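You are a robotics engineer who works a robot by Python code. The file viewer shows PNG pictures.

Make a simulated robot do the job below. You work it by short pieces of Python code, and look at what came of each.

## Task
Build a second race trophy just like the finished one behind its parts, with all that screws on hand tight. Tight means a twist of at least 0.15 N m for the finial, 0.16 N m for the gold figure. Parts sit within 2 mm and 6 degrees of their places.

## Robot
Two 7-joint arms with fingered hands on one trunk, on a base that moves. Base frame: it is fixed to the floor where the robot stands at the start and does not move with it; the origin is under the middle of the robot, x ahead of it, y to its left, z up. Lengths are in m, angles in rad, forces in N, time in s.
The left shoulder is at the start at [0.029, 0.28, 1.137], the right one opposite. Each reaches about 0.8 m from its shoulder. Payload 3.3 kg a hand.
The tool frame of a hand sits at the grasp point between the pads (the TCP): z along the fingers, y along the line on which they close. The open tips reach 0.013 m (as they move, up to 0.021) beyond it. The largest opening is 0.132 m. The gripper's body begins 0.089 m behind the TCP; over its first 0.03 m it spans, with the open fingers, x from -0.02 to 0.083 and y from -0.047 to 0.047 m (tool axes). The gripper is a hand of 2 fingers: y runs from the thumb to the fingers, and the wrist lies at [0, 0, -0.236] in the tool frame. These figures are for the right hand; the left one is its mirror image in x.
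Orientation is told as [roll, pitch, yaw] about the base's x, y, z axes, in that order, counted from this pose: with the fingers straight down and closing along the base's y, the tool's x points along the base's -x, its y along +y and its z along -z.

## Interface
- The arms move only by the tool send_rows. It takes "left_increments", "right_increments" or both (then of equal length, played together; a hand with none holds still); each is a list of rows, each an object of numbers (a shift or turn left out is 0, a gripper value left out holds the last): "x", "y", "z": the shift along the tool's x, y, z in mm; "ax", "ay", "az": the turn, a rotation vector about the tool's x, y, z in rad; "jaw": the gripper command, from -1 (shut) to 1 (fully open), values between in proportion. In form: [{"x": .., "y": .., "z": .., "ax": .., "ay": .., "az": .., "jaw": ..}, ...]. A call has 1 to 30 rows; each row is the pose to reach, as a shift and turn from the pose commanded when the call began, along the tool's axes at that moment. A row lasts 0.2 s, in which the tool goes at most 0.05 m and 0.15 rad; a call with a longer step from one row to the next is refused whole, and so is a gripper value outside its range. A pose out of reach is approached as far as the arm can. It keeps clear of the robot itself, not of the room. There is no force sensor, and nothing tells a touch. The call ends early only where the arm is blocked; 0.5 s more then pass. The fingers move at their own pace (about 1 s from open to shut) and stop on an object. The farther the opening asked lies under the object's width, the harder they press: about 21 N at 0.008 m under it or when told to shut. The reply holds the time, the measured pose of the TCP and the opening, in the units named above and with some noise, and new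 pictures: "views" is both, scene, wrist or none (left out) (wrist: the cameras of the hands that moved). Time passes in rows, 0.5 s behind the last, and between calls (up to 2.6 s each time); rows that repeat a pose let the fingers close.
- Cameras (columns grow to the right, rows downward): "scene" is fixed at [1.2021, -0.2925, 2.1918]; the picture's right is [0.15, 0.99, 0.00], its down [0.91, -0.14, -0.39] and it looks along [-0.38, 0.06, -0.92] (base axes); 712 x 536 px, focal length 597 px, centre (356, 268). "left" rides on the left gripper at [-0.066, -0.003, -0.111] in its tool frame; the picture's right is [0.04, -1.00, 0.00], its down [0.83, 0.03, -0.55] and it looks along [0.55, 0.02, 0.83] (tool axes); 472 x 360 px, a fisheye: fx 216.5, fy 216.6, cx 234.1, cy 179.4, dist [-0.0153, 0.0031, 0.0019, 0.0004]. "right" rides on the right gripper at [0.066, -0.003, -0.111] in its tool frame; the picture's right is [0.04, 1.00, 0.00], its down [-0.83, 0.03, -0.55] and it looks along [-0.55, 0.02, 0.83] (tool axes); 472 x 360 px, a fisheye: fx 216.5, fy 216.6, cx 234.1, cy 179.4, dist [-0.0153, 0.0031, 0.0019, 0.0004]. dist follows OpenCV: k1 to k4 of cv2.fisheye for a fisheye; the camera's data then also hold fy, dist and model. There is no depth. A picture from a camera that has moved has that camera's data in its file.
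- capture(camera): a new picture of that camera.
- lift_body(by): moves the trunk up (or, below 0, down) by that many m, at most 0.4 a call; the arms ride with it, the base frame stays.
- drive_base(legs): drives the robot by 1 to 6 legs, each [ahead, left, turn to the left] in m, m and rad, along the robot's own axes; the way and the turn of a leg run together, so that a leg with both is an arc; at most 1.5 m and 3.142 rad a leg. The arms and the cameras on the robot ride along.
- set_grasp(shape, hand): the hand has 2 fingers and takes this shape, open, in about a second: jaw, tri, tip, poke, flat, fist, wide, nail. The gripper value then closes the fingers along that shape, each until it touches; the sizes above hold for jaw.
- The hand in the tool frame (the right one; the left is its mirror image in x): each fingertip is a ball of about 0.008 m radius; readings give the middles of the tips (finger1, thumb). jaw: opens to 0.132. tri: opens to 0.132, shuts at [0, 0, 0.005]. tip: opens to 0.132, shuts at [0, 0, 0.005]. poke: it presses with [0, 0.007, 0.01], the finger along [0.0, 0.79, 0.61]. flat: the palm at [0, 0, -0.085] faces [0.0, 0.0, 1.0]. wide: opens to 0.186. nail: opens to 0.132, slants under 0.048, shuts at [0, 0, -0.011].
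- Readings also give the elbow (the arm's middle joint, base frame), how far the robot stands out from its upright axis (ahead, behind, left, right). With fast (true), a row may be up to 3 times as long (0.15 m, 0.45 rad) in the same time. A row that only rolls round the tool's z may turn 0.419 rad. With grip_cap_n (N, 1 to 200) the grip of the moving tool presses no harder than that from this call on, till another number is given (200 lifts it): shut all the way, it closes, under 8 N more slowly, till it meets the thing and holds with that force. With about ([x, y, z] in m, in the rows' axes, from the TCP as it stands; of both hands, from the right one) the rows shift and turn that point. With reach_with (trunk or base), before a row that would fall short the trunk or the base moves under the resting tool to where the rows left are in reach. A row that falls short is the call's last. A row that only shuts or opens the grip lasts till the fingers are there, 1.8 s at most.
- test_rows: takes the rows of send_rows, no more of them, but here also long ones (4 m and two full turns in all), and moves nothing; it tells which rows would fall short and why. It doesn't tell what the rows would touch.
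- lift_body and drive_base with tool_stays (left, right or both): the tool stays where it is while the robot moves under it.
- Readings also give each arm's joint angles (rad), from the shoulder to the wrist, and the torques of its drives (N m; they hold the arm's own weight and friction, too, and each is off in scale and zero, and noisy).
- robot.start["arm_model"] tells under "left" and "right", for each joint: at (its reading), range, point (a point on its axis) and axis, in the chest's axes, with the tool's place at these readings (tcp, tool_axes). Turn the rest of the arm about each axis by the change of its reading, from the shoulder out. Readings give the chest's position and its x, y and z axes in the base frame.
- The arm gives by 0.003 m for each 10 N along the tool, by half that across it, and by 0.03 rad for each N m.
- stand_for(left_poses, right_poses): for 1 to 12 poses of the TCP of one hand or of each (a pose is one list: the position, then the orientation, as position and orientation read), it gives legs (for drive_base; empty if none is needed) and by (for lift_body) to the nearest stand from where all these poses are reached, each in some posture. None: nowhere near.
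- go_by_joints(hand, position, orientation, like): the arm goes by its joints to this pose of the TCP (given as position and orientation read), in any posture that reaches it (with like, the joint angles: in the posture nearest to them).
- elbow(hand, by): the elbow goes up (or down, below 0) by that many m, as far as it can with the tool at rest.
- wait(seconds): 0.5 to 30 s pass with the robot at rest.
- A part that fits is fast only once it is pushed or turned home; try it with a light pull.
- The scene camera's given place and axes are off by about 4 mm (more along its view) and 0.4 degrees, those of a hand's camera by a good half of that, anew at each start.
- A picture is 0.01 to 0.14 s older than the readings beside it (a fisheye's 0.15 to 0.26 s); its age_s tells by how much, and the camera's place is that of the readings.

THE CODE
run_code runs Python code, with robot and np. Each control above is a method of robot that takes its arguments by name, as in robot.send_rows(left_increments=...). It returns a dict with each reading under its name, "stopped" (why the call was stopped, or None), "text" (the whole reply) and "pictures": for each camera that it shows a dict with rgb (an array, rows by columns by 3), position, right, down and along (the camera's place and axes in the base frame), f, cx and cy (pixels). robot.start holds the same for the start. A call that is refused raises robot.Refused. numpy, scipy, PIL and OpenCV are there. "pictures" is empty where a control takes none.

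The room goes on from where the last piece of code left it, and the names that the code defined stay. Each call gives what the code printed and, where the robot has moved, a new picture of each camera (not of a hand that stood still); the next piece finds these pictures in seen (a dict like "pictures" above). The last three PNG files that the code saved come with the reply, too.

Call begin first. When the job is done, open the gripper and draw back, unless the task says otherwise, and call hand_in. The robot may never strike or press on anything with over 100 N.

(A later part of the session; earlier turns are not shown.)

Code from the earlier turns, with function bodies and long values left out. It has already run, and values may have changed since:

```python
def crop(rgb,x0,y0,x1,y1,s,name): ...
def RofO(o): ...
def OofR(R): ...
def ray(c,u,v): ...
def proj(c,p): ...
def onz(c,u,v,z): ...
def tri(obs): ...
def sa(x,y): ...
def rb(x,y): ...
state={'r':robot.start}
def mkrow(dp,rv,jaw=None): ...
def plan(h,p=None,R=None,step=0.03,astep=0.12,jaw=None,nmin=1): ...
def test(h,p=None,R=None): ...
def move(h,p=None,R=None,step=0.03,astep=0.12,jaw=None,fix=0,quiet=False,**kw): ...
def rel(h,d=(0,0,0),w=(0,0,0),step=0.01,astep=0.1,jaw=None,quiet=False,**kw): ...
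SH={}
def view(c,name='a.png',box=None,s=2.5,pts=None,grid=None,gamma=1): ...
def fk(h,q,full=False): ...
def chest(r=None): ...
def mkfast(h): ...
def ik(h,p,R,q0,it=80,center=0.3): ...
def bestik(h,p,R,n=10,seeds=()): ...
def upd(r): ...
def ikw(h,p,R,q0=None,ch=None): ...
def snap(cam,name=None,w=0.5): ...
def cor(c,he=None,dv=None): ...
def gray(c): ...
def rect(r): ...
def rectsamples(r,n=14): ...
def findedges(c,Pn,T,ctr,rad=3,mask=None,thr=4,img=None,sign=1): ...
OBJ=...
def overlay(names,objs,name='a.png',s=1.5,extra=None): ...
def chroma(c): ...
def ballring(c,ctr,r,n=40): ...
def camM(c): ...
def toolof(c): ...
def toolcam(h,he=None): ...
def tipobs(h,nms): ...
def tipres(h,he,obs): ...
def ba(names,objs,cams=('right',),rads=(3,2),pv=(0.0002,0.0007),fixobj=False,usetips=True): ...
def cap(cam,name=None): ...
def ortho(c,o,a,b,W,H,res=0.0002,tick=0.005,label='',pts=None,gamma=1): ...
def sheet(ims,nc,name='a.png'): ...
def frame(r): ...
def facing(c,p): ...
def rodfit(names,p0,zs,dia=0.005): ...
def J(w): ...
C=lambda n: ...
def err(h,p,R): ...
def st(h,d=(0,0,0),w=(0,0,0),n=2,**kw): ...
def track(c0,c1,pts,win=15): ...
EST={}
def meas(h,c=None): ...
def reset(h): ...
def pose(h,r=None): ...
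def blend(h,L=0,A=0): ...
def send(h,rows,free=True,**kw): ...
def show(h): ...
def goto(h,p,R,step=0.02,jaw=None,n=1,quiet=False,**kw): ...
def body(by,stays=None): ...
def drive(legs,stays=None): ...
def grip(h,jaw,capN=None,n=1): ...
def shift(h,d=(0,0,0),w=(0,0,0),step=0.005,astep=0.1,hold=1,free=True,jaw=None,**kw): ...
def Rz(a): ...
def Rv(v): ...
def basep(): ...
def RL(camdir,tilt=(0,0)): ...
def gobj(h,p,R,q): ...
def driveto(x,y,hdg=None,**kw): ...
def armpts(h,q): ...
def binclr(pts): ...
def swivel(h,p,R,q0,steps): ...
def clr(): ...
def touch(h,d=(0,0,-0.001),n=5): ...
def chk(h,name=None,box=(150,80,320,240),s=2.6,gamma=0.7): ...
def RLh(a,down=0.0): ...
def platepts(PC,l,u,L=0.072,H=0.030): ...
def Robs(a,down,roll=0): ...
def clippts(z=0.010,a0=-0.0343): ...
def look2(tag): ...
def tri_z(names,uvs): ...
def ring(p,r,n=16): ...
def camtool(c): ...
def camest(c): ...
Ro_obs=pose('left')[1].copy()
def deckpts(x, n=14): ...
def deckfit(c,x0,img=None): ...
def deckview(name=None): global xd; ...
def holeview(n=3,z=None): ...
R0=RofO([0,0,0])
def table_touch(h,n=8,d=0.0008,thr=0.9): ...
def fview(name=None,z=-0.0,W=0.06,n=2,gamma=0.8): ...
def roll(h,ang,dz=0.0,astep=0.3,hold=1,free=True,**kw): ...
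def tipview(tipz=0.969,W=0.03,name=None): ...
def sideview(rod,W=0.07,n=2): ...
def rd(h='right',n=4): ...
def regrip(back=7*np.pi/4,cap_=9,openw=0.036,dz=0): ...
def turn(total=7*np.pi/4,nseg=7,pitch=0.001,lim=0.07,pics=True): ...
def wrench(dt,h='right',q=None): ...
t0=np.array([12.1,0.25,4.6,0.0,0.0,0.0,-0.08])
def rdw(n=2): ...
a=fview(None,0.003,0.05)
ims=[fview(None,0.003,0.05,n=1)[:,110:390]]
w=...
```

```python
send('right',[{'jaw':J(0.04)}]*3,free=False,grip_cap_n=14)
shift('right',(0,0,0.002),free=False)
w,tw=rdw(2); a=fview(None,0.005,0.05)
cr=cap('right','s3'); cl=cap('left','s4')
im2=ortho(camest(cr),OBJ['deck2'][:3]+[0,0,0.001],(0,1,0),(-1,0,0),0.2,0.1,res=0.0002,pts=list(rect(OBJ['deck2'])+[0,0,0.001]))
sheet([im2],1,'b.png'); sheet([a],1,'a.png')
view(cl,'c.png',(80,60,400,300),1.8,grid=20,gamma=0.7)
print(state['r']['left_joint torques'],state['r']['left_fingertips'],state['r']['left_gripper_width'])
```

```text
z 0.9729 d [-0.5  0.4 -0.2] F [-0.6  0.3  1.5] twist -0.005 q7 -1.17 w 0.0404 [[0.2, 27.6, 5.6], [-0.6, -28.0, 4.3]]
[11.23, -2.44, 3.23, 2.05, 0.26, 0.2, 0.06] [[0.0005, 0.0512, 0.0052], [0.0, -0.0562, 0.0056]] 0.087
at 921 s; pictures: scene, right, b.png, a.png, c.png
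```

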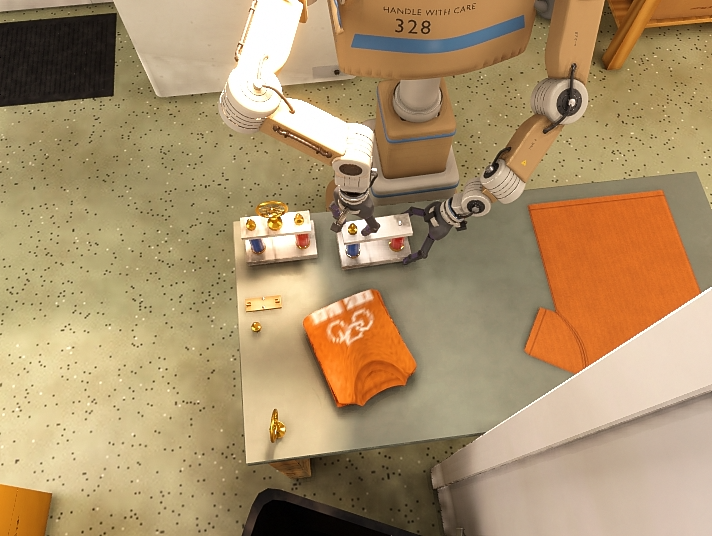

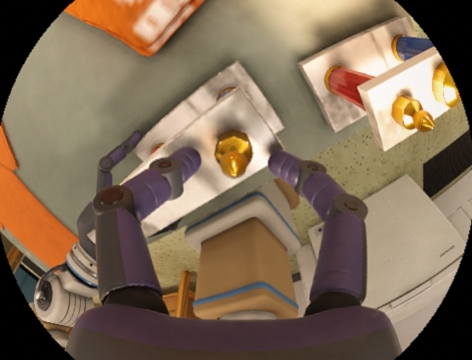

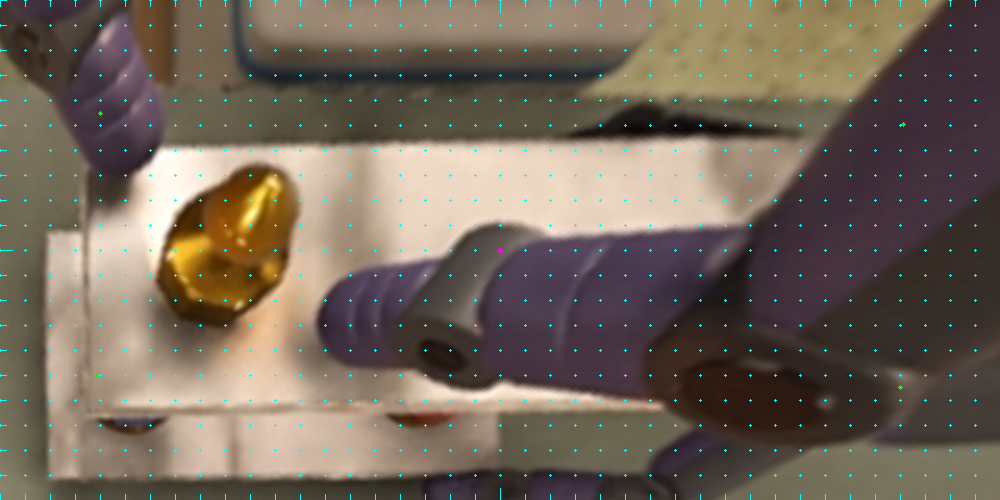

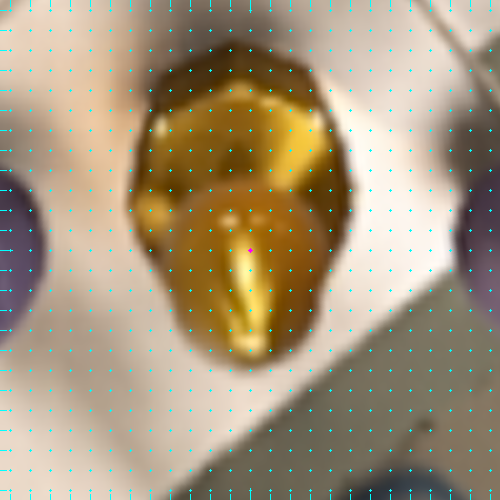

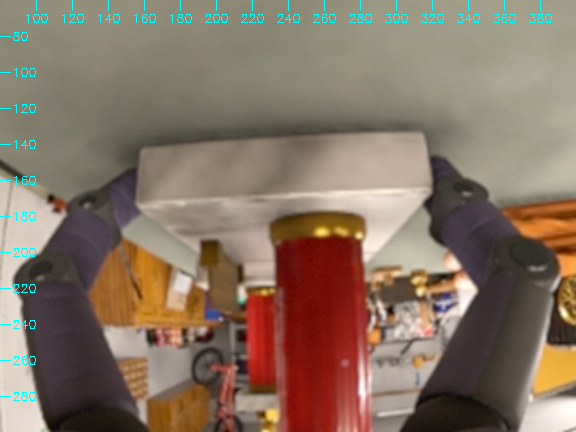

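```python
send('left',[{'jaw':J(0.11)}]*2,free=False)
shift('left',(0.0015,-0.007,0),step=0.004)
grip('left',-1,capN=7,n=2); grip('left',-1,capN=14,n=2)
p,R=pose('right'); shift('right',R@np.array([0.0049,-0.001,0]))
roll('right',-np.pi/8)
ims=[]
for i in range(3):
    upd(robot.wait(seconds=0.5)); ims.append(fview(None,0.005,0.04)[:,50:450]); show('right')
    if i<2: roll('right',np.pi/2)
sheet(ims,3,'a.png')
```

```text
width 0.0913 [[-0.0001, 0.0524, 0.0045], [0.0, -0.0545, 0.0053]]
width 0.0899 [[-0.0001, 0.0524, 0.0045], [-0.0001, -0.0541, 0.0056]]
right t 927.2 est [ 0.5934 -0.2003  0.9728] [-0.003 -0.003  2.867] meas-est [ 0.1 -0.  -0.2] [ 2. -1. -3.] w 0.0404 q [ 1.63  0.46 -2.08  1.77 -1.08 -0.04 -1.57]
right t 929.4 est [ 0.5936 -0.1999  0.9738] [ 0.003 -0.005  1.292] meas-est [ 0.7 -0.2 -0.5] [ 2. -0. -0.] w 0.0404 q [ 1.51  0.5  -1.88  1.74 -1.24 -0.11 -0.06]
right t 931.6 est [ 0.5929 -0.1997  0.9724] [ 0.005  0.002 -0.279] meas-est [-0.2 -0.1 -0.2] [-1. -2.  2.] w 0.0404 q [ 1.51  0.5  -1.88  1.74 -1.24 -0.12  1.51]
at 932 s; pictures: scene, right, left, a.png
```

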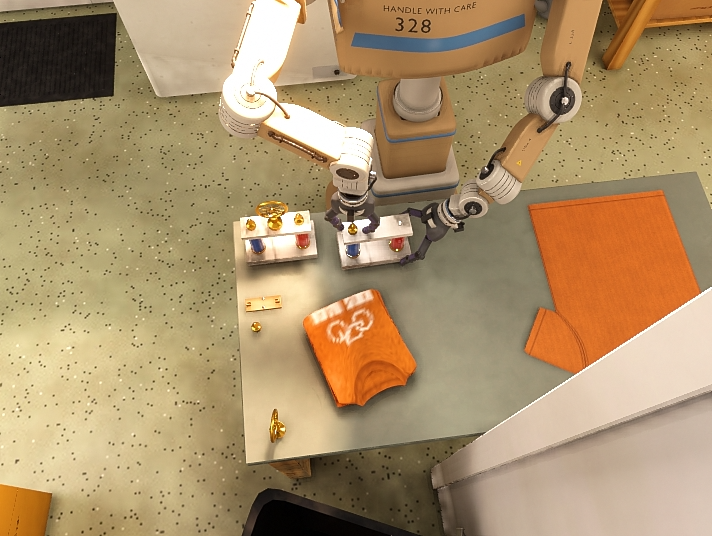

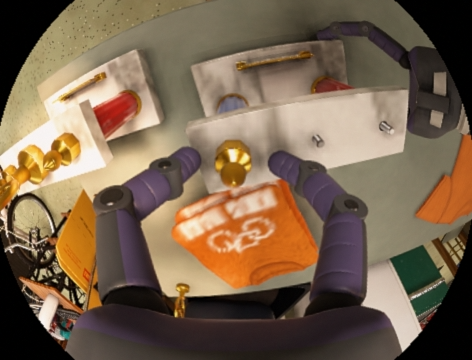

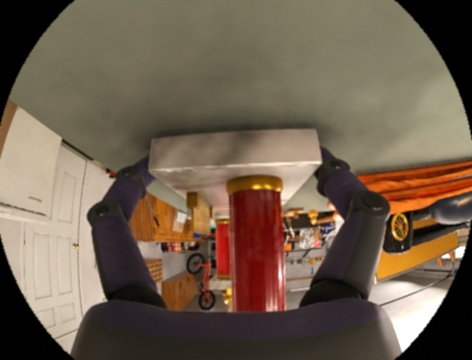

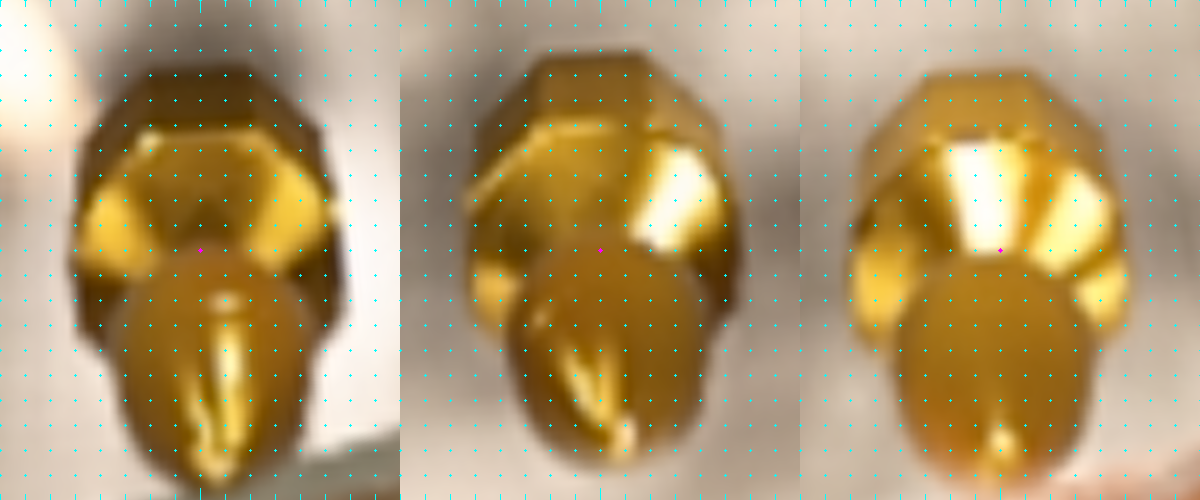

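```python
p,R=pose('right'); shift('right',R@np.array([-0.0004,-0.0008,0]),free=False)
roll('right',-0.08,free=False)
send('right',[{'jaw':J(0.03)}]*2,free=False)
T_=np.mean([upd(robot.wait(seconds=0.5))['right_joint torques'] for i in range(5)],0); print(T_); t0=T_.copy()
shift('right',(0,0,-0.001),free=False)
for i in range(5):
    w,tw=rdw(2)
    if w[2]<-1.2: break
    shift('right',(0,0,-0.0005),free=False)
a=fview(None,0.003,0.05)
grip('right',-1,capN=7,n=2); grip('right',-1,capN=17,n=2)
w,tw=rdw(2)
for i in range(3):
    if w[2]>-2.5: shift('right',(0,0,-0.0005),free=False); w,tw=rdw()
ims=[fview('g0',0.003,0.05,n=1)[:,110:390]]
for i in range(4):
    roll('right',0.12,free=False); w,tw=rdw(2); ims.append(fview('g%d'%(i+1),0.003,0.05,n=1)[:,110:390])
    if tw>0.36 or state['r']['right_gripper_width']<0.0163 or np.linalg.norm(w[:2])>5: break
sheet(ims,5,'b.png'); sheet([a],1,'a.png')
```

```text
[12.232  0.414  5.238  0.544 -0.042  0.028 -0.086]
z 0.9714 d [0.9 0.6 1.1] F [-0.1 -0.1  0.2] twist 0.001 q7 1.43 w 0.0305 [[0.0, 22.2, 5.0], [-0.4, -24.7, 4.9]]
z 0.9709 d [-0.8 -0.4  0.5] F [-0.2 -0.5 -1. ] twist -0.004 q7 1.43 w 0.0302 [[0.0, 22.2, 5.0], [-0.4, -24.7, 4.9]]
z 0.9704 d [-0.3 -0.5  0.9] F [-0.   0.2 -0.7] twist 0.006 q7 1.43 w 0.0311 [[0.0, 23.0, 5.5], [-0.4, -24.7, 4.9]]
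z 0.9699 d [0.6 0.6 1.6] F [ 1.  -0.6 -3.6] twist 0.021 q7 1.43 w 0.0298 [[0.0, 23.0, 5.5], [-0.4, -24.7, 4.9]]
width 0.0178 [[0.0006, 0.0156, 0.005], [-0.0001, -0.0176, 0.0048]]
width 0.0175 [[-0.0001, 0.0148, 0.005], [-0.0001, -0.0172, 0.0044]]
z 0.9699 d [0.2 0.9 1.4] F [-1.6 -2.2 -1.9] twist -0.009 q7 1.43 w 0.0175 [[-0.1, 14.8, 5.0], [-0.1, -17.2, 4.4]]
z 0.9694 d [0.6 0.5 1.6] F [-1.7 -1.9 -4.1] twist -0.009 q7 1.43 w 0.0175 [[-0.1, 14.8, 5.0], [-0.1, -17.2, 4.4]]
z 0.9694 d [ 0.6 -0.   1.4] F [-2.2 -1.6 -4.9] twist 0.181 q7 1.53 w 0.0175 [[-0.1, 14.8, 5.0], [-0.1, -17.2, 4.4]]
z 0.9694 d [1.1 0.7 1.9] F [-0.8 -1.9 -4.2] twist 0.251 q7 1.65 w 0.0175 [[-0.1, 14.8, 5.0], [-0.1, -17.2, 4.4]]
z 0.9694 d [0.2 0.4 1.9] F [-2.  -1.2 -4.4] twist 0.286 q7 1.78 w 0.0176 [[-0.1, 14.8, 5.0], [-0.1, -17.2, 4.4]]
z 0.9694 d [0.1 0.1 2.5] F [-2.2 -2.  -4.2] twist 0.316 q7 1.90 w 0.0176 [[-0.1, 14.8, 5.0], [-0.1, -17.2, 4.4]]
at 954 s; pictures: scene, right, b.png, a.png
```

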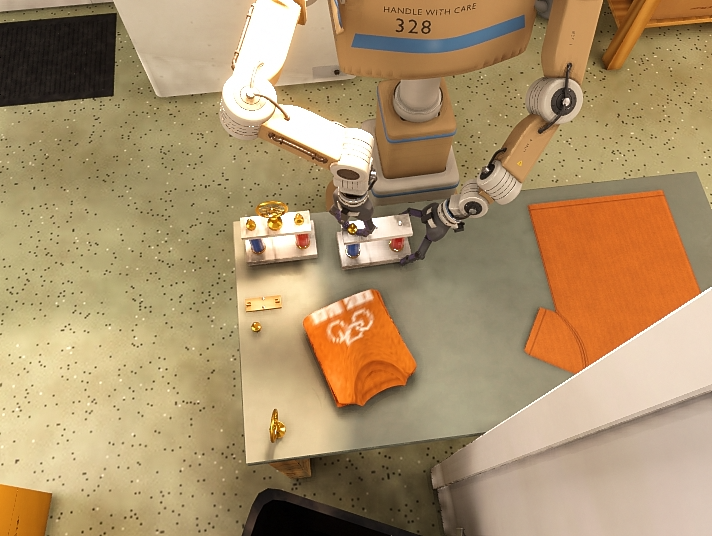

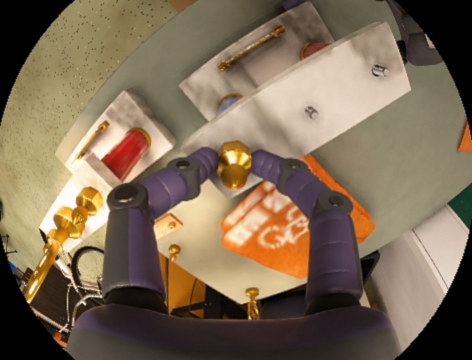

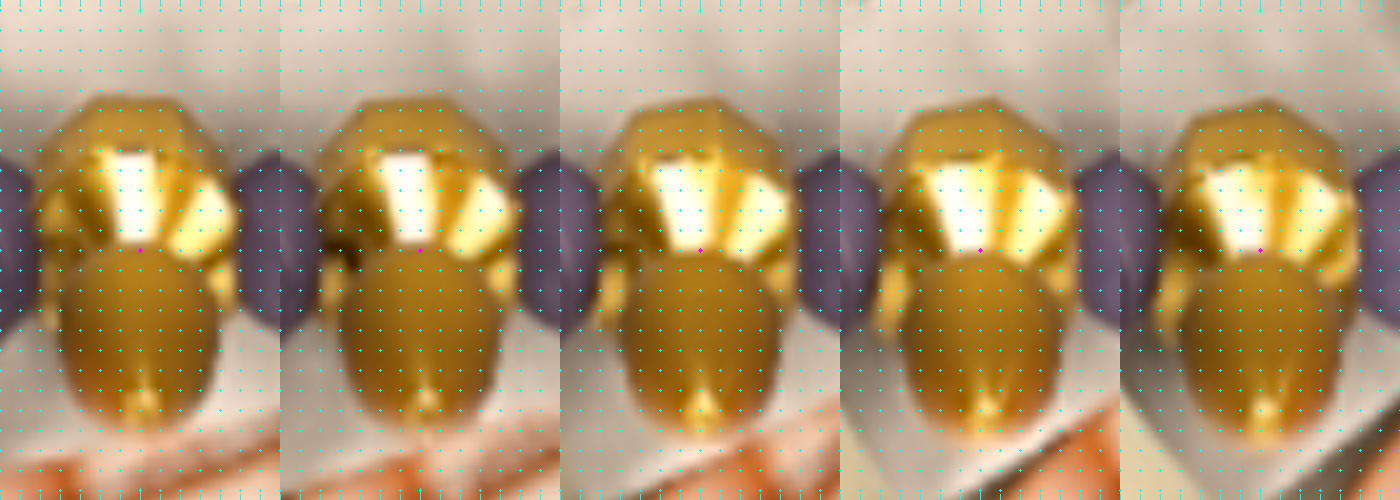

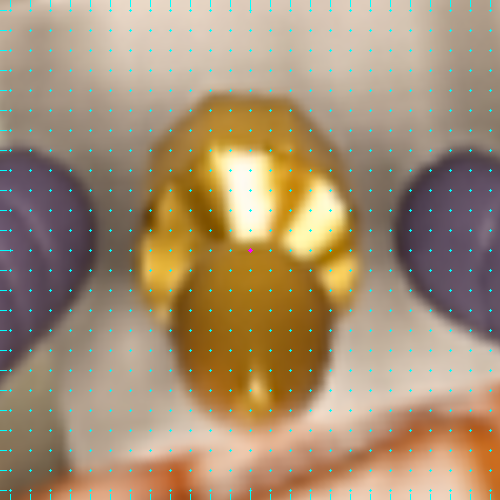

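```python
roll('right',0.1,free=False); w,tw=rdw(3); a=fview('g5',0.003,0.05,n=1)
send('right',[{'jaw':J(0.029)}]*2,free=False); w,tw=rdw(2)
for i in range(2):
    roll('right',0.12,free=False); w,tw=rdw(3)
shift('right',(0,0,0.003),free=False); w,tw=rdw(3)
send('right',[{'jaw':J(0.04)}]*2,free=False)
b=fview('g6',0.003,0.05,n=1)
sheet([a,b],2,'a.png')
```

```text
z 0.9694 d [-1.   1.4  1.6] F [-0.7 -2.  -4.4] twist 0.226 q7 2.00 w 0.0176 [[-0.1, 14.8, 5.0], [-0.1, -17.2, 4.4]]
z 0.9694 d [-0.6 -0.1  1.2] F [-0.1 -0.5 -5.2] twist 0.001 q7 2.00 w 0.0308 [[-0.2, 20.9, 4.7], [0.1, -22.7, 4.6]]
z 0.9694 d [-0.8  0.3  2.4] F [-0.9 -0.6 -4.3] twist -0.001 q7 2.13 w 0.0271 [[0.3, 22.2, 5.3], [-0.5, -21.4, 5.0]]
z 0.9694 d [0.4 0.6 2.2] F [-0.5 -0.7 -7. ] twist 0.013 q7 2.25 w 0.0298 [[-0.7, 22.8, 4.3], [-0.1, -22.2, 3.3]]
z 0.9724 d [-0.6  0.3  0.2] F [-0.   0.1 -0. ] twist -0.001 q7 2.25 w 0.0281 [[0.0, 22.2, 6.0], [-0.1, -23.3, 5.7]]
at 966 s; pictures: scene, right, a.png
```

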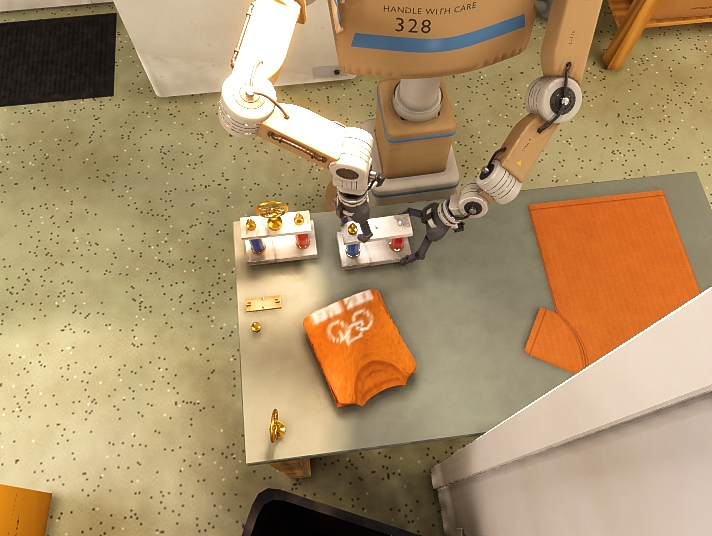

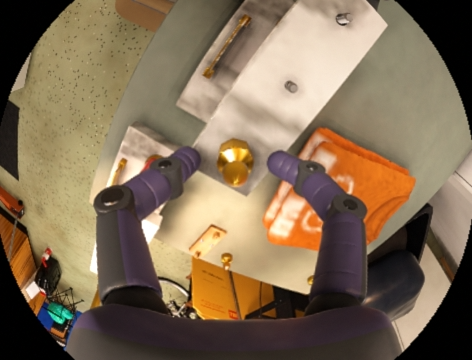

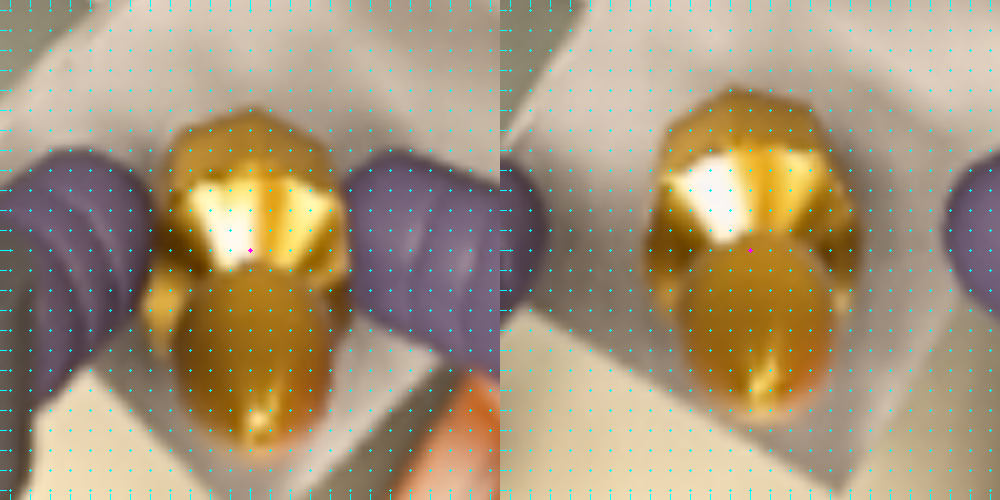

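```python
shift('right',(0,0,0.07),step=0.015)
grip('left',1,n=2)
shift('left',(0,0.045,0.025),step=0.012)
move('left',(0.58,0.06,0.95),Ro_obs,step=0.03)
move('left',(0.56,0.30,1.17),Ro_obs,step=0.04)
move('right',(0.60,-0.15,1.06),R0,step=0.02,astep=0.14,jaw=J(0.06))
snap('right','e0')
move('right',(0.69,-0.22,1.13),R0,step=0.03)
driveto(0.275,-0.19,0)
body(-0.085)
F2=np.array([0.749,-0.4525,0.8215])
goto('right',F2+[0,0,0.06],R0,step=0.025); c=snap('right','fb0')
sheet([ortho(camest(c),F2+[0,0,0.0108],(0,1,0),(-1,0,0),0.05,0.05,res=0.0001,tick=0.002),ortho(camest(c),F2,(0,1,0),(-1,0,0),0.05,0.05,res=0.0001,tick=0.002)],2,'a.png')
```

```text
width 0.1309 [[0.0001, 0.0745, 0.0053], [-0.0001, -0.0745, 0.0053]]
left t 972.6 est [0.5796 0.0605 0.9499] [-0.001  0.751  1.569] meas-est [-0.5  0.6 -0.1] [ 4. -2.  5.] w 0.1309 q [ 0.86  0.52 -1.28  1.58 -0.88 -0.09 -0.84]
left t 974.8 est [0.5594 0.302  1.1706] [-0.001  0.751  1.569] meas-est [-0.2  0.5  0.2] [ 2. -2.  5.] w 0.1309 q [ 1.34  1.26 -1.1   1.93 -1.3   0.59 -0.77]
right t 977.5 est [ 0.5994 -0.1498  1.0597] [-0.002  0.    -0.001] meas-est [-0.2  0.1 -0.1] [-4.  0. -1.] w 0.0589 q [ 1.88  0.32 -2.05  1.83 -1.13  0.18  1.49]
right t 979.4 est [ 0.6907 -0.2204  1.1297] [-0.001  0.001 -0.   ] meas-est [ 0.5 -0.3 -0.2] [-2.  2. -1.] w 0.0589 q [ 2.01  0.34 -2.16  1.37 -1.22  0.48  1.  ]
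base [0.2763, -0.1849, 0.004] chest [0.28, -0.1848, 1.3719]
chest [0.2789, -0.1835, 1.285]
right t 986.0 est [ 0.7492 -0.4526  0.8817] [-0.001 -0.    -0.001] meas-est [ 0.2 -0.1  0.3] [-1. -0. -2.] w 0.0589 q [ 1.58  0.35 -2.09  1.12 -1.09  0.22  0.83]
at 987 s; pictures: scene, right, left, a.png
```

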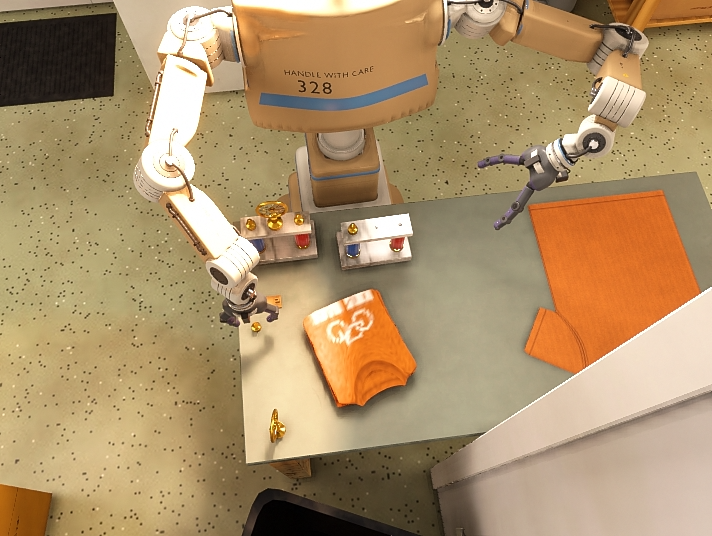

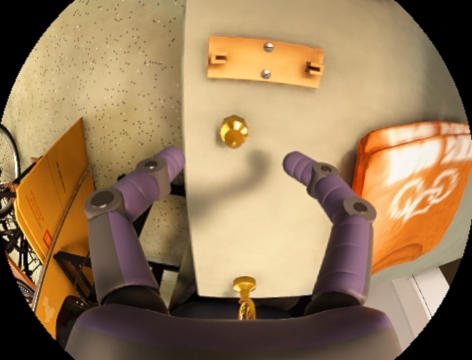

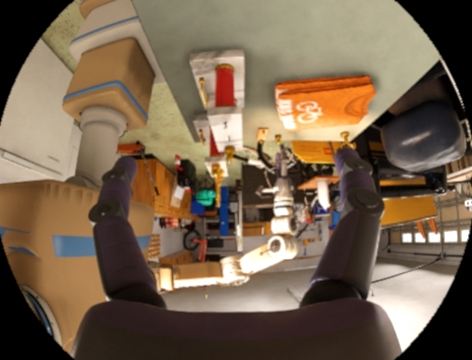

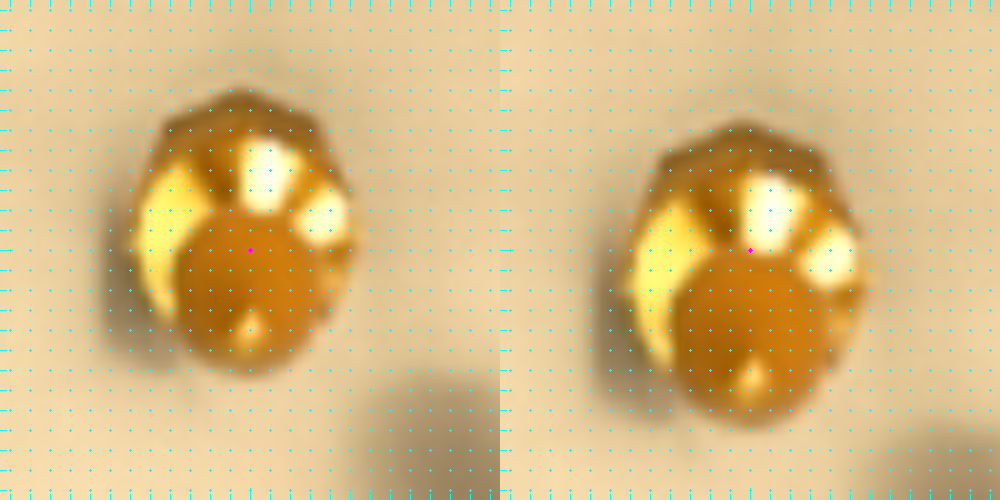

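```python
F2=np.array([0.7474,-0.4532,0.8215]); Rf=RofO([0,0,0.418])
goto('right',F2+[0,0,0.05],Rf,step=0.015,jaw=J(0.036))
goto('right',F2+[0,0,0.018],Rf,step=0.01)
print(table_touch('right',10))
sheet([fview('fb1',0.0015,0.05),fview(None,0.0125,0.05)],2,'a.png')
```

```text
right t 988.5 est [ 0.7475 -0.4536  0.8713] [0.    0.    0.419] meas-est [ 0.2 -0.8 -0.5] [0. 1. 3.] w 0.0357 q [ 1.59  0.33 -2.19  1.13 -1.    0.26  0.45]
right t 990.2 est [ 0.7474 -0.4534  0.8394] [ 0.    -0.     0.419] meas-est [ 0.1 -0.6 -0.4] [ 1. -1.  3.] w 0.0357 q [ 1.51  0.3  -2.21  1.04 -0.95  0.25  0.43]
[ 0.7474 -0.4534  0.8386] [ 0.4 -0.5  0.2] [[0.0012, 0.0264, 0.0046], [-0.0002, -0.0259, 0.0049]] [14.22, 0.38, 3.7, -0.9, -0.05, -0.05, -0.07]
[ 0.7474 -0.4534  0.8378] [ 0.5 -0.6 -0.4] [[0.0012, 0.0264, 0.0046], [-0.0002, -0.0259, 0.0049]] [14.38, 0.21, 3.53, -1.19, 0.04, -0.07, -0.08]
[ 0.7474 -0.4534  0.837 ] [ 0.1 -0.7 -0.8] [[0.0012, 0.0264, 0.0046], [-0.0002, -0.0259, 0.0049]] [14.28, 0.87, 3.82, -1.02, 0.04, -0.03, -0.05]
[ 0.7474 -0.4534  0.8362] [ 0.5 -0.7 -0.4] [[0.0012, 0.0264, 0.0046], [-0.0002, -0.0259, 0.0049]] [14.36, 0.26, 3.57, -0.95, -0.01, -0.05, -0.06]
[ 0.7474 -0.4534  0.8354] [ 0.1 -0.2  0.3] [[0.0012, 0.0264, 0.0046], [-0.0002, -0.0259, 0.0049]] [14.4, 0.13, 3.37, -1.37, -0.12, 0.09, -0.12]
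[ 0.7474 -0.4534  0.8346] [ 0.1 -0.6  0.3] [[0.0012, 0.0264, 0.0046], [-0.0002, -0.0259, 0.0049]] [14.06, 0.9, 3.66, -0.92, 0.02, -0.08, -0.05]
[ 0.7474 -0.4534  0.8338] [ 0.4 -0.5  0.7] [[0.0012, 0.0264, 0.0046], [-0.0002, -0.0259, 0.0049]] [13.29, 0.26, 3.25, -1.42, 0.06, 0.04, -0.14]
True
at 994 s; pictures: scene, right, a.png
```

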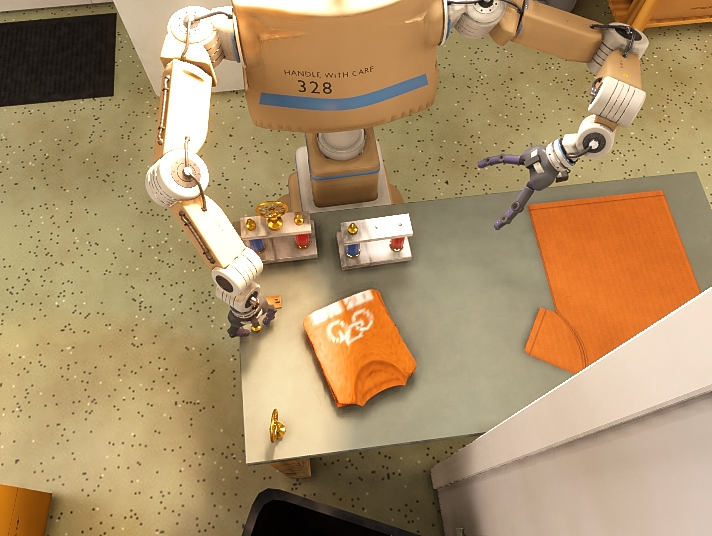

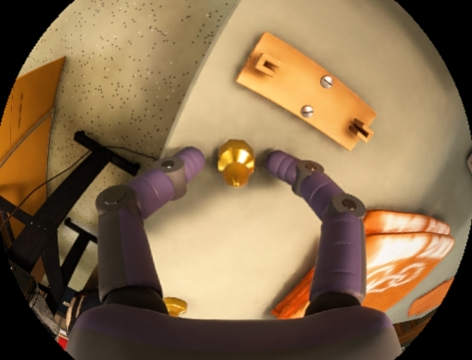

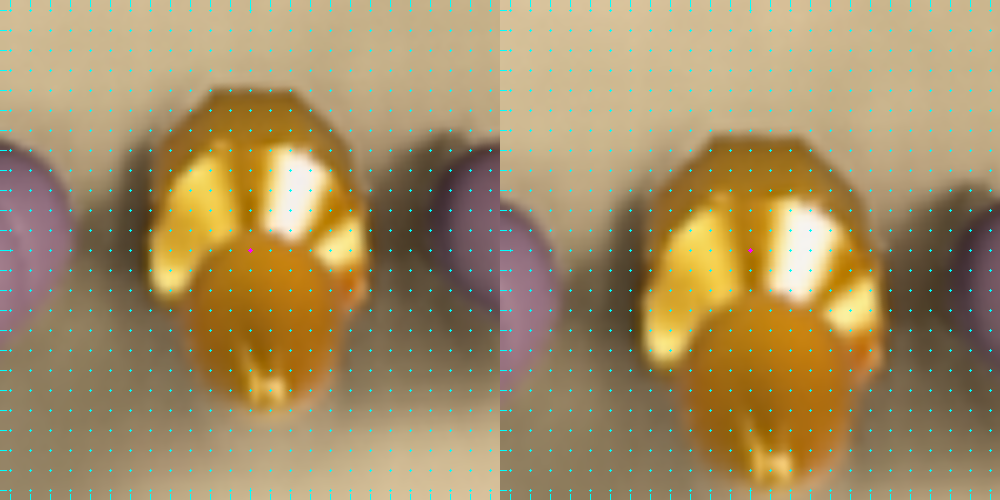

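```python
p,R=pose('right'); shift('right',R@np.array([0.0007,0.0006,0])+[0,0,0.001],free=False)
grip('right',-1,capN=6,n=2); grip('right',-1,capN=9,n=1)
shift('right',(0,0,0.03),step=0.005)
a=fview('fb2',0.0025,0.05)
goto('right',(0.86,-0.41,0.93),RofO([0,-0.3,-0.1]),step=0.015); snap('right','w0')
goto('right',(0.90,-0.34,0.93),RofO([0,-0.35,-0.55]),step=0.015); snap('right','w1')
b=fview('fb3',0.0025,0.05)
sheet([a,b],2,'a.png')
sheet([view(SH[n],None,(136,100,336,300),3,grid=20) for n in ('w0','w1')],2,'b.png')
```

```text
width 0.0159 [[0.0002, 0.016, 0.0051], [-0.0004, -0.0172, 0.006]]
width 0.0159 [[0.0002, 0.016, 0.0051], [-0.0004, -0.0172, 0.006]]
right t 1001.8 est [ 0.86   -0.4101  0.9298] [ 0.001 -0.3   -0.1  ] meas-est [ 0.1 -0.1 -0.3] [ 3. -2. -0.] w 0.0159 q [ 1.59  0.17 -2.01  0.83 -1.03  0.08  0.86]
!! right hand out of reach, approached as far as the arm can row 6 (row 6: the arm is stretched; short by 0.009 m and 0.052 rad)
STOPPED: short
right t 1006.3 est [ 0.8965 -0.3485  0.9307] [-0.003 -0.348 -0.503] meas-est [0. 0. 0.] [0. 0. 0.] w 0.0154 q [ 1.2  -0.23 -0.38  0.28  0.01 -1.25 -0.69]
at 1007 s; pictures: scene, right, a.png, b.png
```

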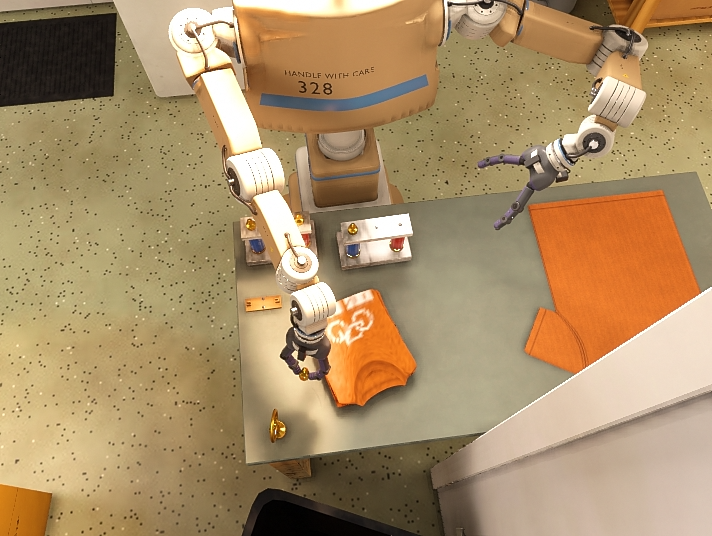

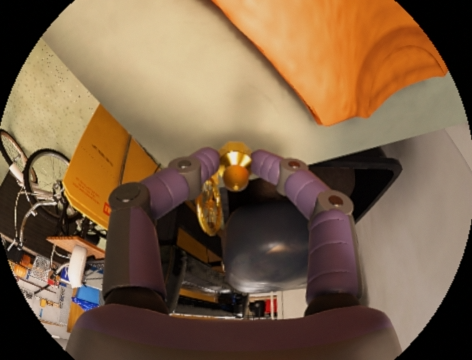

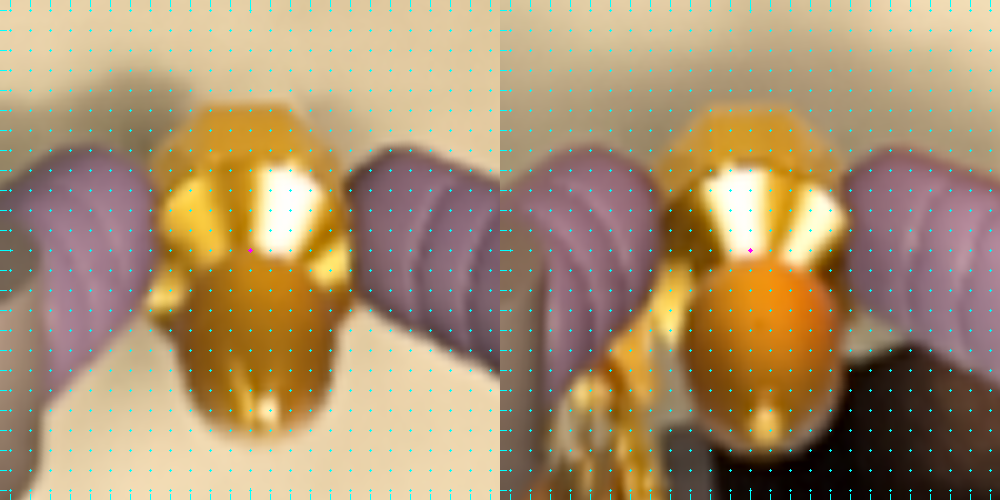

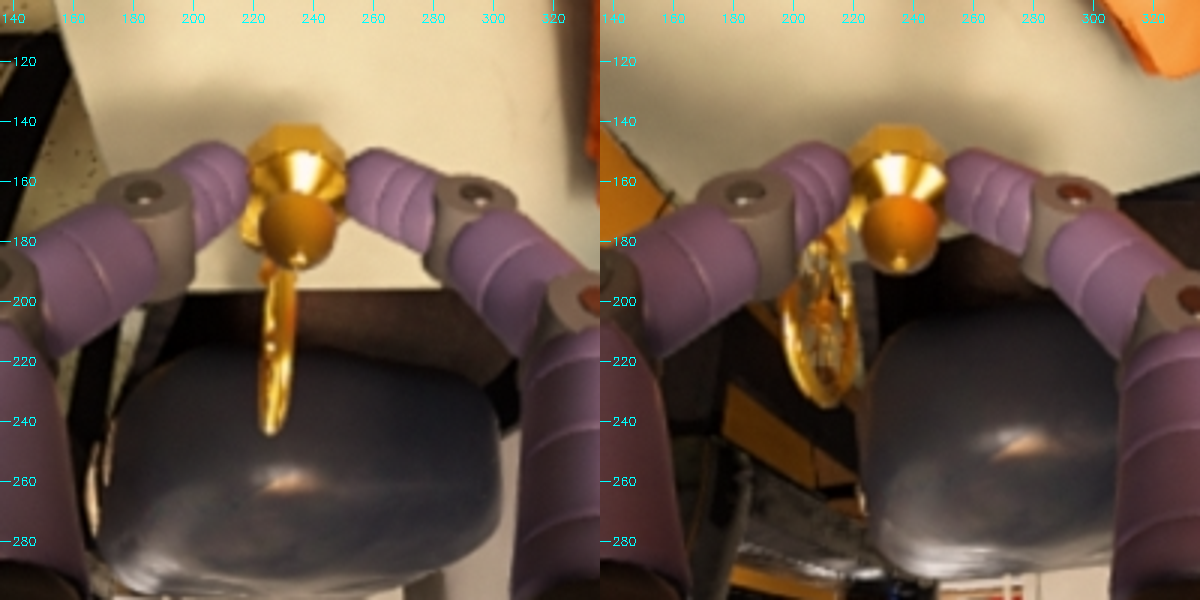

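```python
print(np.round(armpts('right',state['r']['right_joint angles']),3))
body(0.14)
show('right'); print(np.round(armpts('right',state['r']['right_joint angles']),3))
tgt=np.array([0.78,-0.38,1.12])
q,e,m,el=ikw('right',tgt,R0,q0=[1.7,0.3,-2.0,1.1,-1.15,0.2,0.9]); print(q,e,m,el)
q0=np.array(state['r']['right_joint angles'])
for s in np.linspace(0,1,6):
    P_=armpts('right',q0+(q-q0)*s); print(round(s,1),np.round(P_[3],3),np.round(P_[-2],3),np.round(P_[-1],3))
```

```text
[[ 0.298 -0.396  1.286]
 [ 0.299 -0.462  1.286]
 [ 0.378 -0.442  1.255]
 [ 0.57  -0.385  1.207]
 [ 0.756 -0.329  1.161]
 [ 0.823 -0.307  1.154]
 [ 0.839 -0.316  1.103]
 [ 0.893 -0.347  0.932]]
!! right hand out of reach, approached as far as the arm can row 1
STOPPED: short
chest [0.2809, -0.1837, 1.3177]
right t 1007.9 est [ 0.8957 -0.3453  0.9637] [-0.005 -0.348 -0.5  ] meas-est [0. 0. 0.] [0. 0. 0.] w 0.0154 q [ 1.22 -0.24 -0.38  0.24 -0.01 -1.23 -0.67]
[[ 0.298 -0.396  1.319]
 [ 0.299 -0.462  1.319]
 [ 0.378 -0.441  1.29 ]
 [ 0.571 -0.383  1.247]
 [ 0.757 -0.329  1.196]
 [ 0.823 -0.306  1.188]
 [ 0.84  -0.315  1.136]
 [ 0.893 -0.346  0.966]]
[ 2.0233  0.0208 -2.316   0.9069 -1.2613  0.7957  0.8446] 1.6212132031259276e-16 0.2047827019828854 [ 0.57   -0.4457  1.4279]
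0.0 [ 0.571 -0.383  1.247] [ 0.84  -0.315  1.136] [ 0.893 -0.346  0.966]
0.2 [ 0.58  -0.388  1.285] [ 0.869 -0.28   1.242] [ 1.013 -0.283  1.132]
0.4 [ 0.584 -0.396  1.321] [ 0.855 -0.24   1.299] [ 1.008 -0.181  1.222]
0.6 [ 0.584 -0.408  1.356] [ 0.828 -0.236  1.304] [ 0.942 -0.147  1.195]
0.8 [ 0.58  -0.425  1.392] [ 0.806 -0.288  1.292] [ 0.867 -0.233  1.131]
1.0 [ 0.57  -0.446  1.428] [ 0.78  -0.38   1.301] [ 0.78 -0.38  1.12]
at 1008 s; pictures: scene, right, left
```

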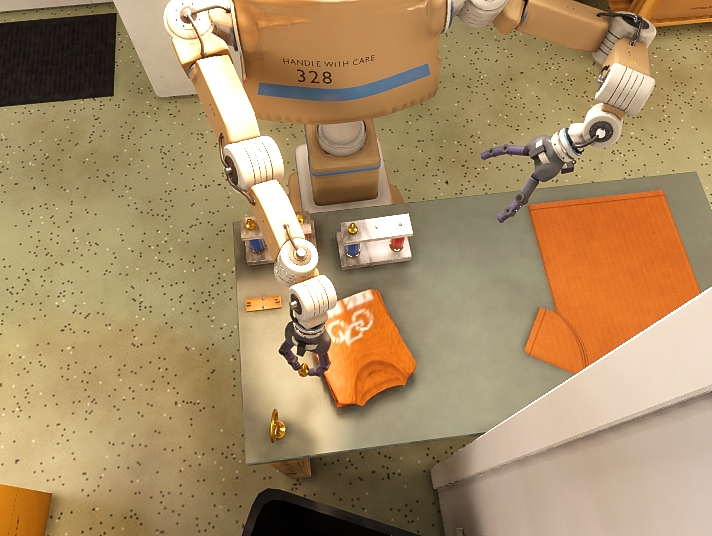

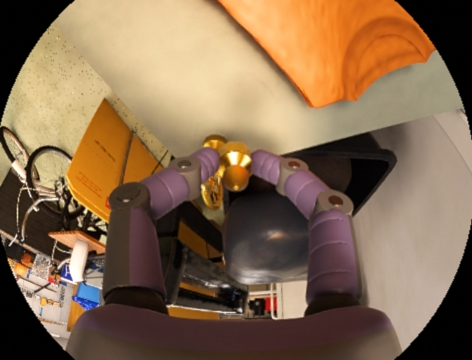

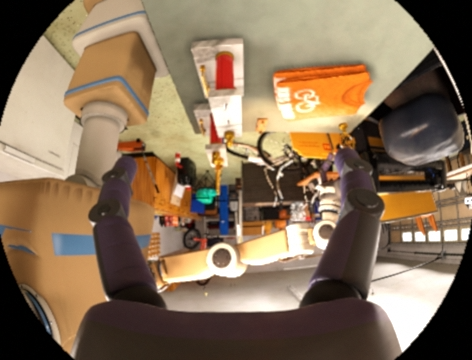

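```python
shift('right',(-0.015,-0.01,0.04),step=0.012); show('right'); print(np.round(armpts('right',state['r']['right_joint angles'])[3],3))
body(0.09)
r=upd(robot.elbow(hand='right',by=0.12)); reset('right'); show('right'); print(r['text'][:400]); print(np.round(armpts('right',state['r']['right_joint angles'])[3],3))
```

```text
right t 1009.1 est [ 0.8794 -0.3562  1.004 ] [-0.003 -0.348 -0.502] meas-est [-1.2 -0.8  0.2] [ 1. -2. -1.] w 0.0153 q [ 1.02 -0.13 -0.39  0.84 -0.04 -1.6  -0.67]
[ 0.556 -0.414  1.189]
chest [0.2799, -0.1832, 1.4114]
right t 1012.3 est [ 0.8798 -0.3568  1.0943] [-0.002 -0.348 -0.503] meas-est [0. 0. 0.] [0. 0. 0.] w 0.0155 q [ 1.45 -0.18 -0.74  0.04 -0.89 -0.99  0.18]
time_s: 1012.3
left_position: [0.6089, 0.0938, 1.2093]
left_orientation: [0.001, 0.76, 1.573]
left_gripper_width: 0.1309
left_shape: jaw
left_fingertips: [[0.0001, 0.0745, 0.0053], [-0.0004, -0.0748, 0.0056]]
left_joint angles: [1.093, 1.201, -0.777, 1.899, -1.45, 0.538, -0.806]
left_joint torques: [9.01, 3.39, 5.4, 0.02, 0.68, 0.33, 0.09]
left_elbow: [0.4125, 0.3588, 1.3738]
right_position: [0.87
[ 0.581 -0.387  1.4  ]
at 1012 s; pictures: scene, right, left
```

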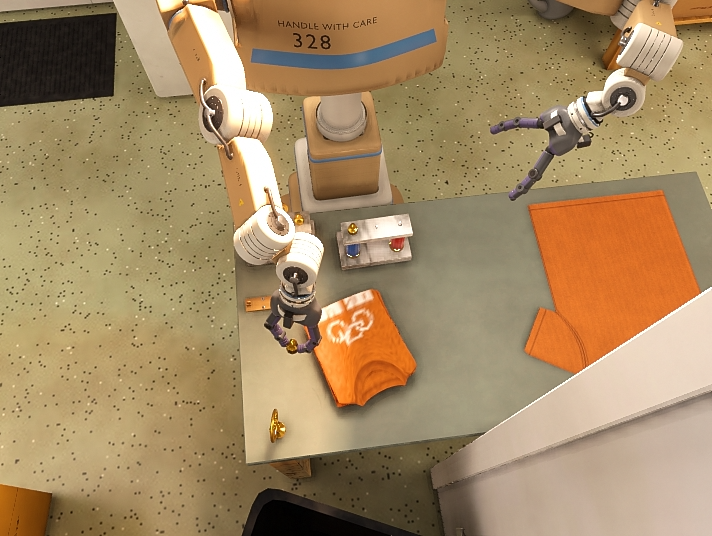

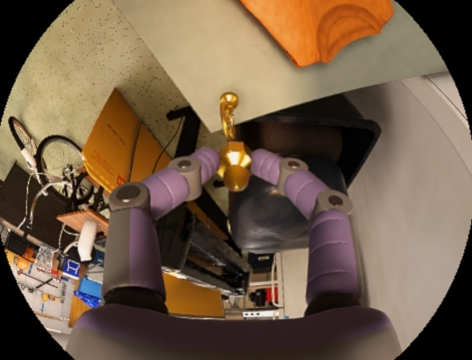

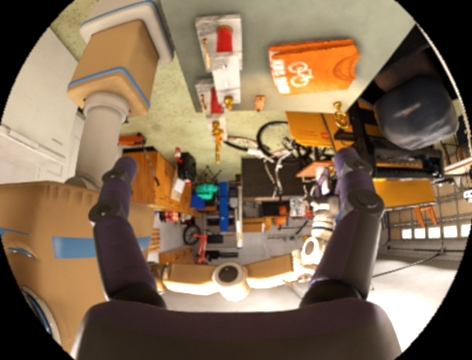

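```python
tgt=np.array([0.82,-0.37,1.09]); Rt=RofO([0,-0.15,-0.2])
q,e,m,el=ikw('right',tgt,Rt,q0=[1.6,0.1,-1.9,0.9,-1.15,0.1,0.9]); print(np.round(q,2),e,m,el)
q0=np.array(state['r']['right_joint angles'])
for s in np.linspace(0,1,6):
    P_=armpts('right',q0+(q-q0)*s); print(round(s,1),np.round(P_[3],3),np.round(P_[-2],3),np.round(P_[-1],3))
gobj('right',tgt,Rt,q)
sheet([fview('fb4',0.0025,0.05)],1,'a.png')
```

```text
[ 1.65  0.03 -2.02  0.73 -1.23  0.26  0.96] 4.655244045282276e-16 0.23804493715345698 [ 0.5904 -0.4426  1.4239]
0.0 [ 0.581 -0.387  1.4  ] [ 0.824 -0.324  1.268] [ 0.879 -0.355  1.098]
0.2 [ 0.583 -0.395  1.405] [ 0.837 -0.323  1.297] [ 0.925 -0.339  1.139]
0.4 [ 0.586 -0.404  1.41 ] [ 0.838 -0.319  1.311] [ 0.937 -0.318  1.159]
0.6 [ 0.588 -0.415  1.415] [ 0.83  -0.32   1.308] [ 0.92  -0.309  1.151]
0.8 [ 0.589 -0.428  1.419] [ 0.814 -0.334  1.292] [ 0.879 -0.324  1.123]
1.0 [ 0.59  -0.443  1.424] [ 0.794 -0.365  1.269] [ 0.82 -0.37  1.09]
Traceback (most recent call last):
  File "code158", line 6, in <module>
    gobj('right',tgt,Rt,q)
    ~~~~^^^^^^^^^^^^^^^^^^
  File "code46", line 3, in gobj
    r=upd(robot.go_by_joints(hand=h,position=[float(v) for v in p],orientation=[float(v) for v in OofR(R)],like=[float(v) for v in q])); reset(h); show(h); return r
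          ~~~~~~~~~~~~~~~~~~^^^^^^^^^^^^^^^^^^^^^^^^^^^^^^^^^^^^^^^^^^^^^^^^^^^^^^^^^^^^^^^^^^^^^^^^^^^^^^^^^^^^^^^^^^^^^^^^^^^^^^^^^^
Refused: it found no way there; nothing moved
at 1012 s; pictures: scene
```

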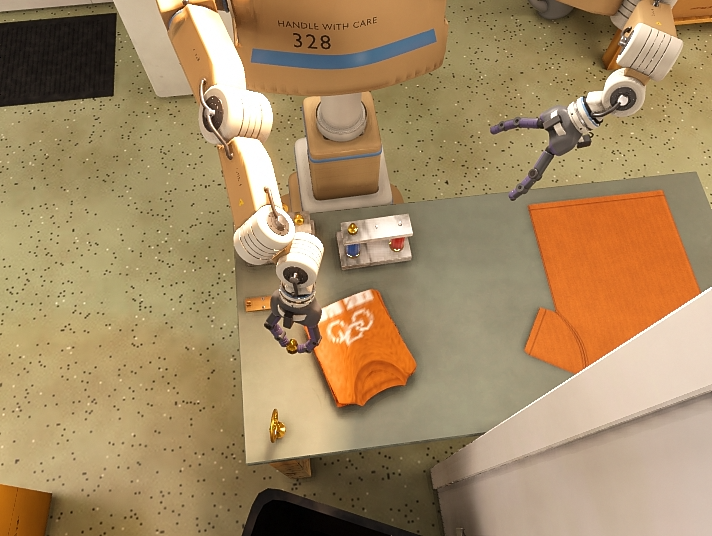

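```python
move('right',(0.85,-0.365,1.09),RofO([0,-0.3,-0.4]),step=0.01,astep=0.06); print(np.round(armpts('right',state['r']['right_joint angles'])[3],3))
move('right',tgt,Rt,step=0.01,astep=0.06); print(np.round(armpts('right',state['r']['right_joint angles'])[3],3))
sheet([fview('fb4',0.0025,0.05)],1,'a.png')
```

```text
right t 1013.6 est [ 0.8495 -0.3649  1.0903] [ 0.002 -0.3   -0.4  ] meas-est [-0.4  0.1  0.2] [ 2. -0.  1.] w 0.0144 q [ 1.4  -0.01 -0.99  0.45 -1.37 -0.8   0.65]
[ 0.587 -0.435  1.375]
right t 1015.2 est [ 0.82   -0.3703  1.0898] [ 0.001 -0.149 -0.199] meas-est [ 0.  -0.4 -0.2] [1. 1. 2.] w 0.0144 q [ 1.41  0.01 -0.88  0.36 -1.48 -0.77  0.41]
[ 0.588 -0.442  1.385]
at 1015 s; pictures: scene, right, a.png
```

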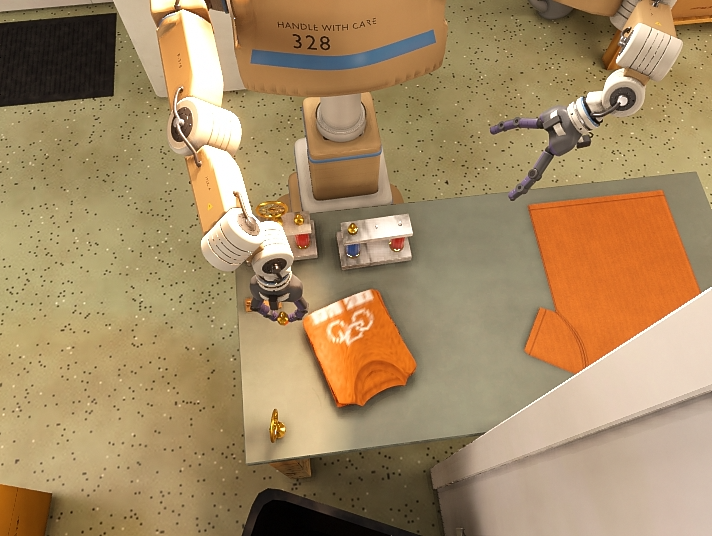

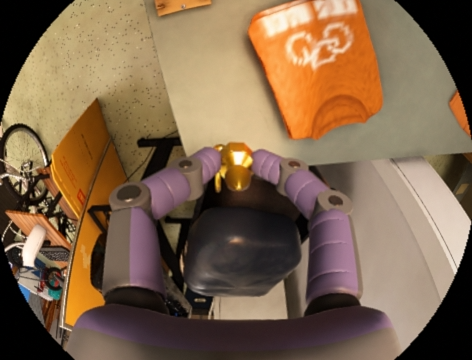

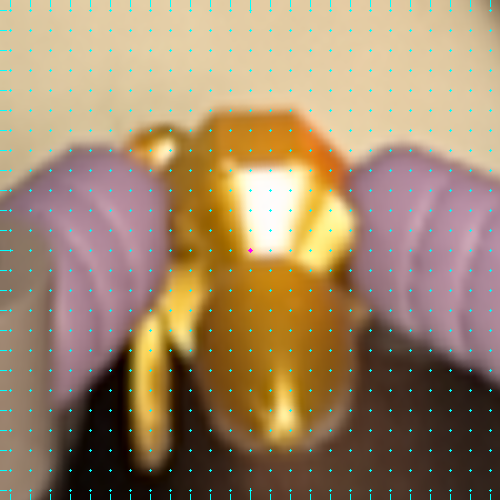

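```python
move('right',(0.82,-0.36,1.03),RofO([0,-0.3,-0.1]),step=0.01,astep=0.05); print(np.round(armpts('right',state['r']['right_joint angles'])[3],3))
p,R=pose('right'); q,e,m,el=ikw('right',p,R,q0=[1.5,0.1,-1.9,0.9,-1.15,0.1,0.9]); print(np.round(q,2),e,m,el)
sheet([fview('fb4',0.0025,0.05)],1,'a.png')
```

```text
right t 1017.0 est [ 0.8194 -0.36    1.03  ] [ 0.  -0.3 -0.1] meas-est [-0.9  0.  -0.1] [1. 0. 0.] w 0.0147 q [ 0.96  0.06 -0.43  0.9  -1.32 -1.29  0.15]
[ 0.55  -0.468  1.265]
[ 1.45  0.16 -1.76  0.96 -1.14 -0.21  0.89] 3.297279911464582e-16 0.3231685088535381 [ 0.5864 -0.481   1.3721]
at 1017 s; pictures: scene, right, a.png
```

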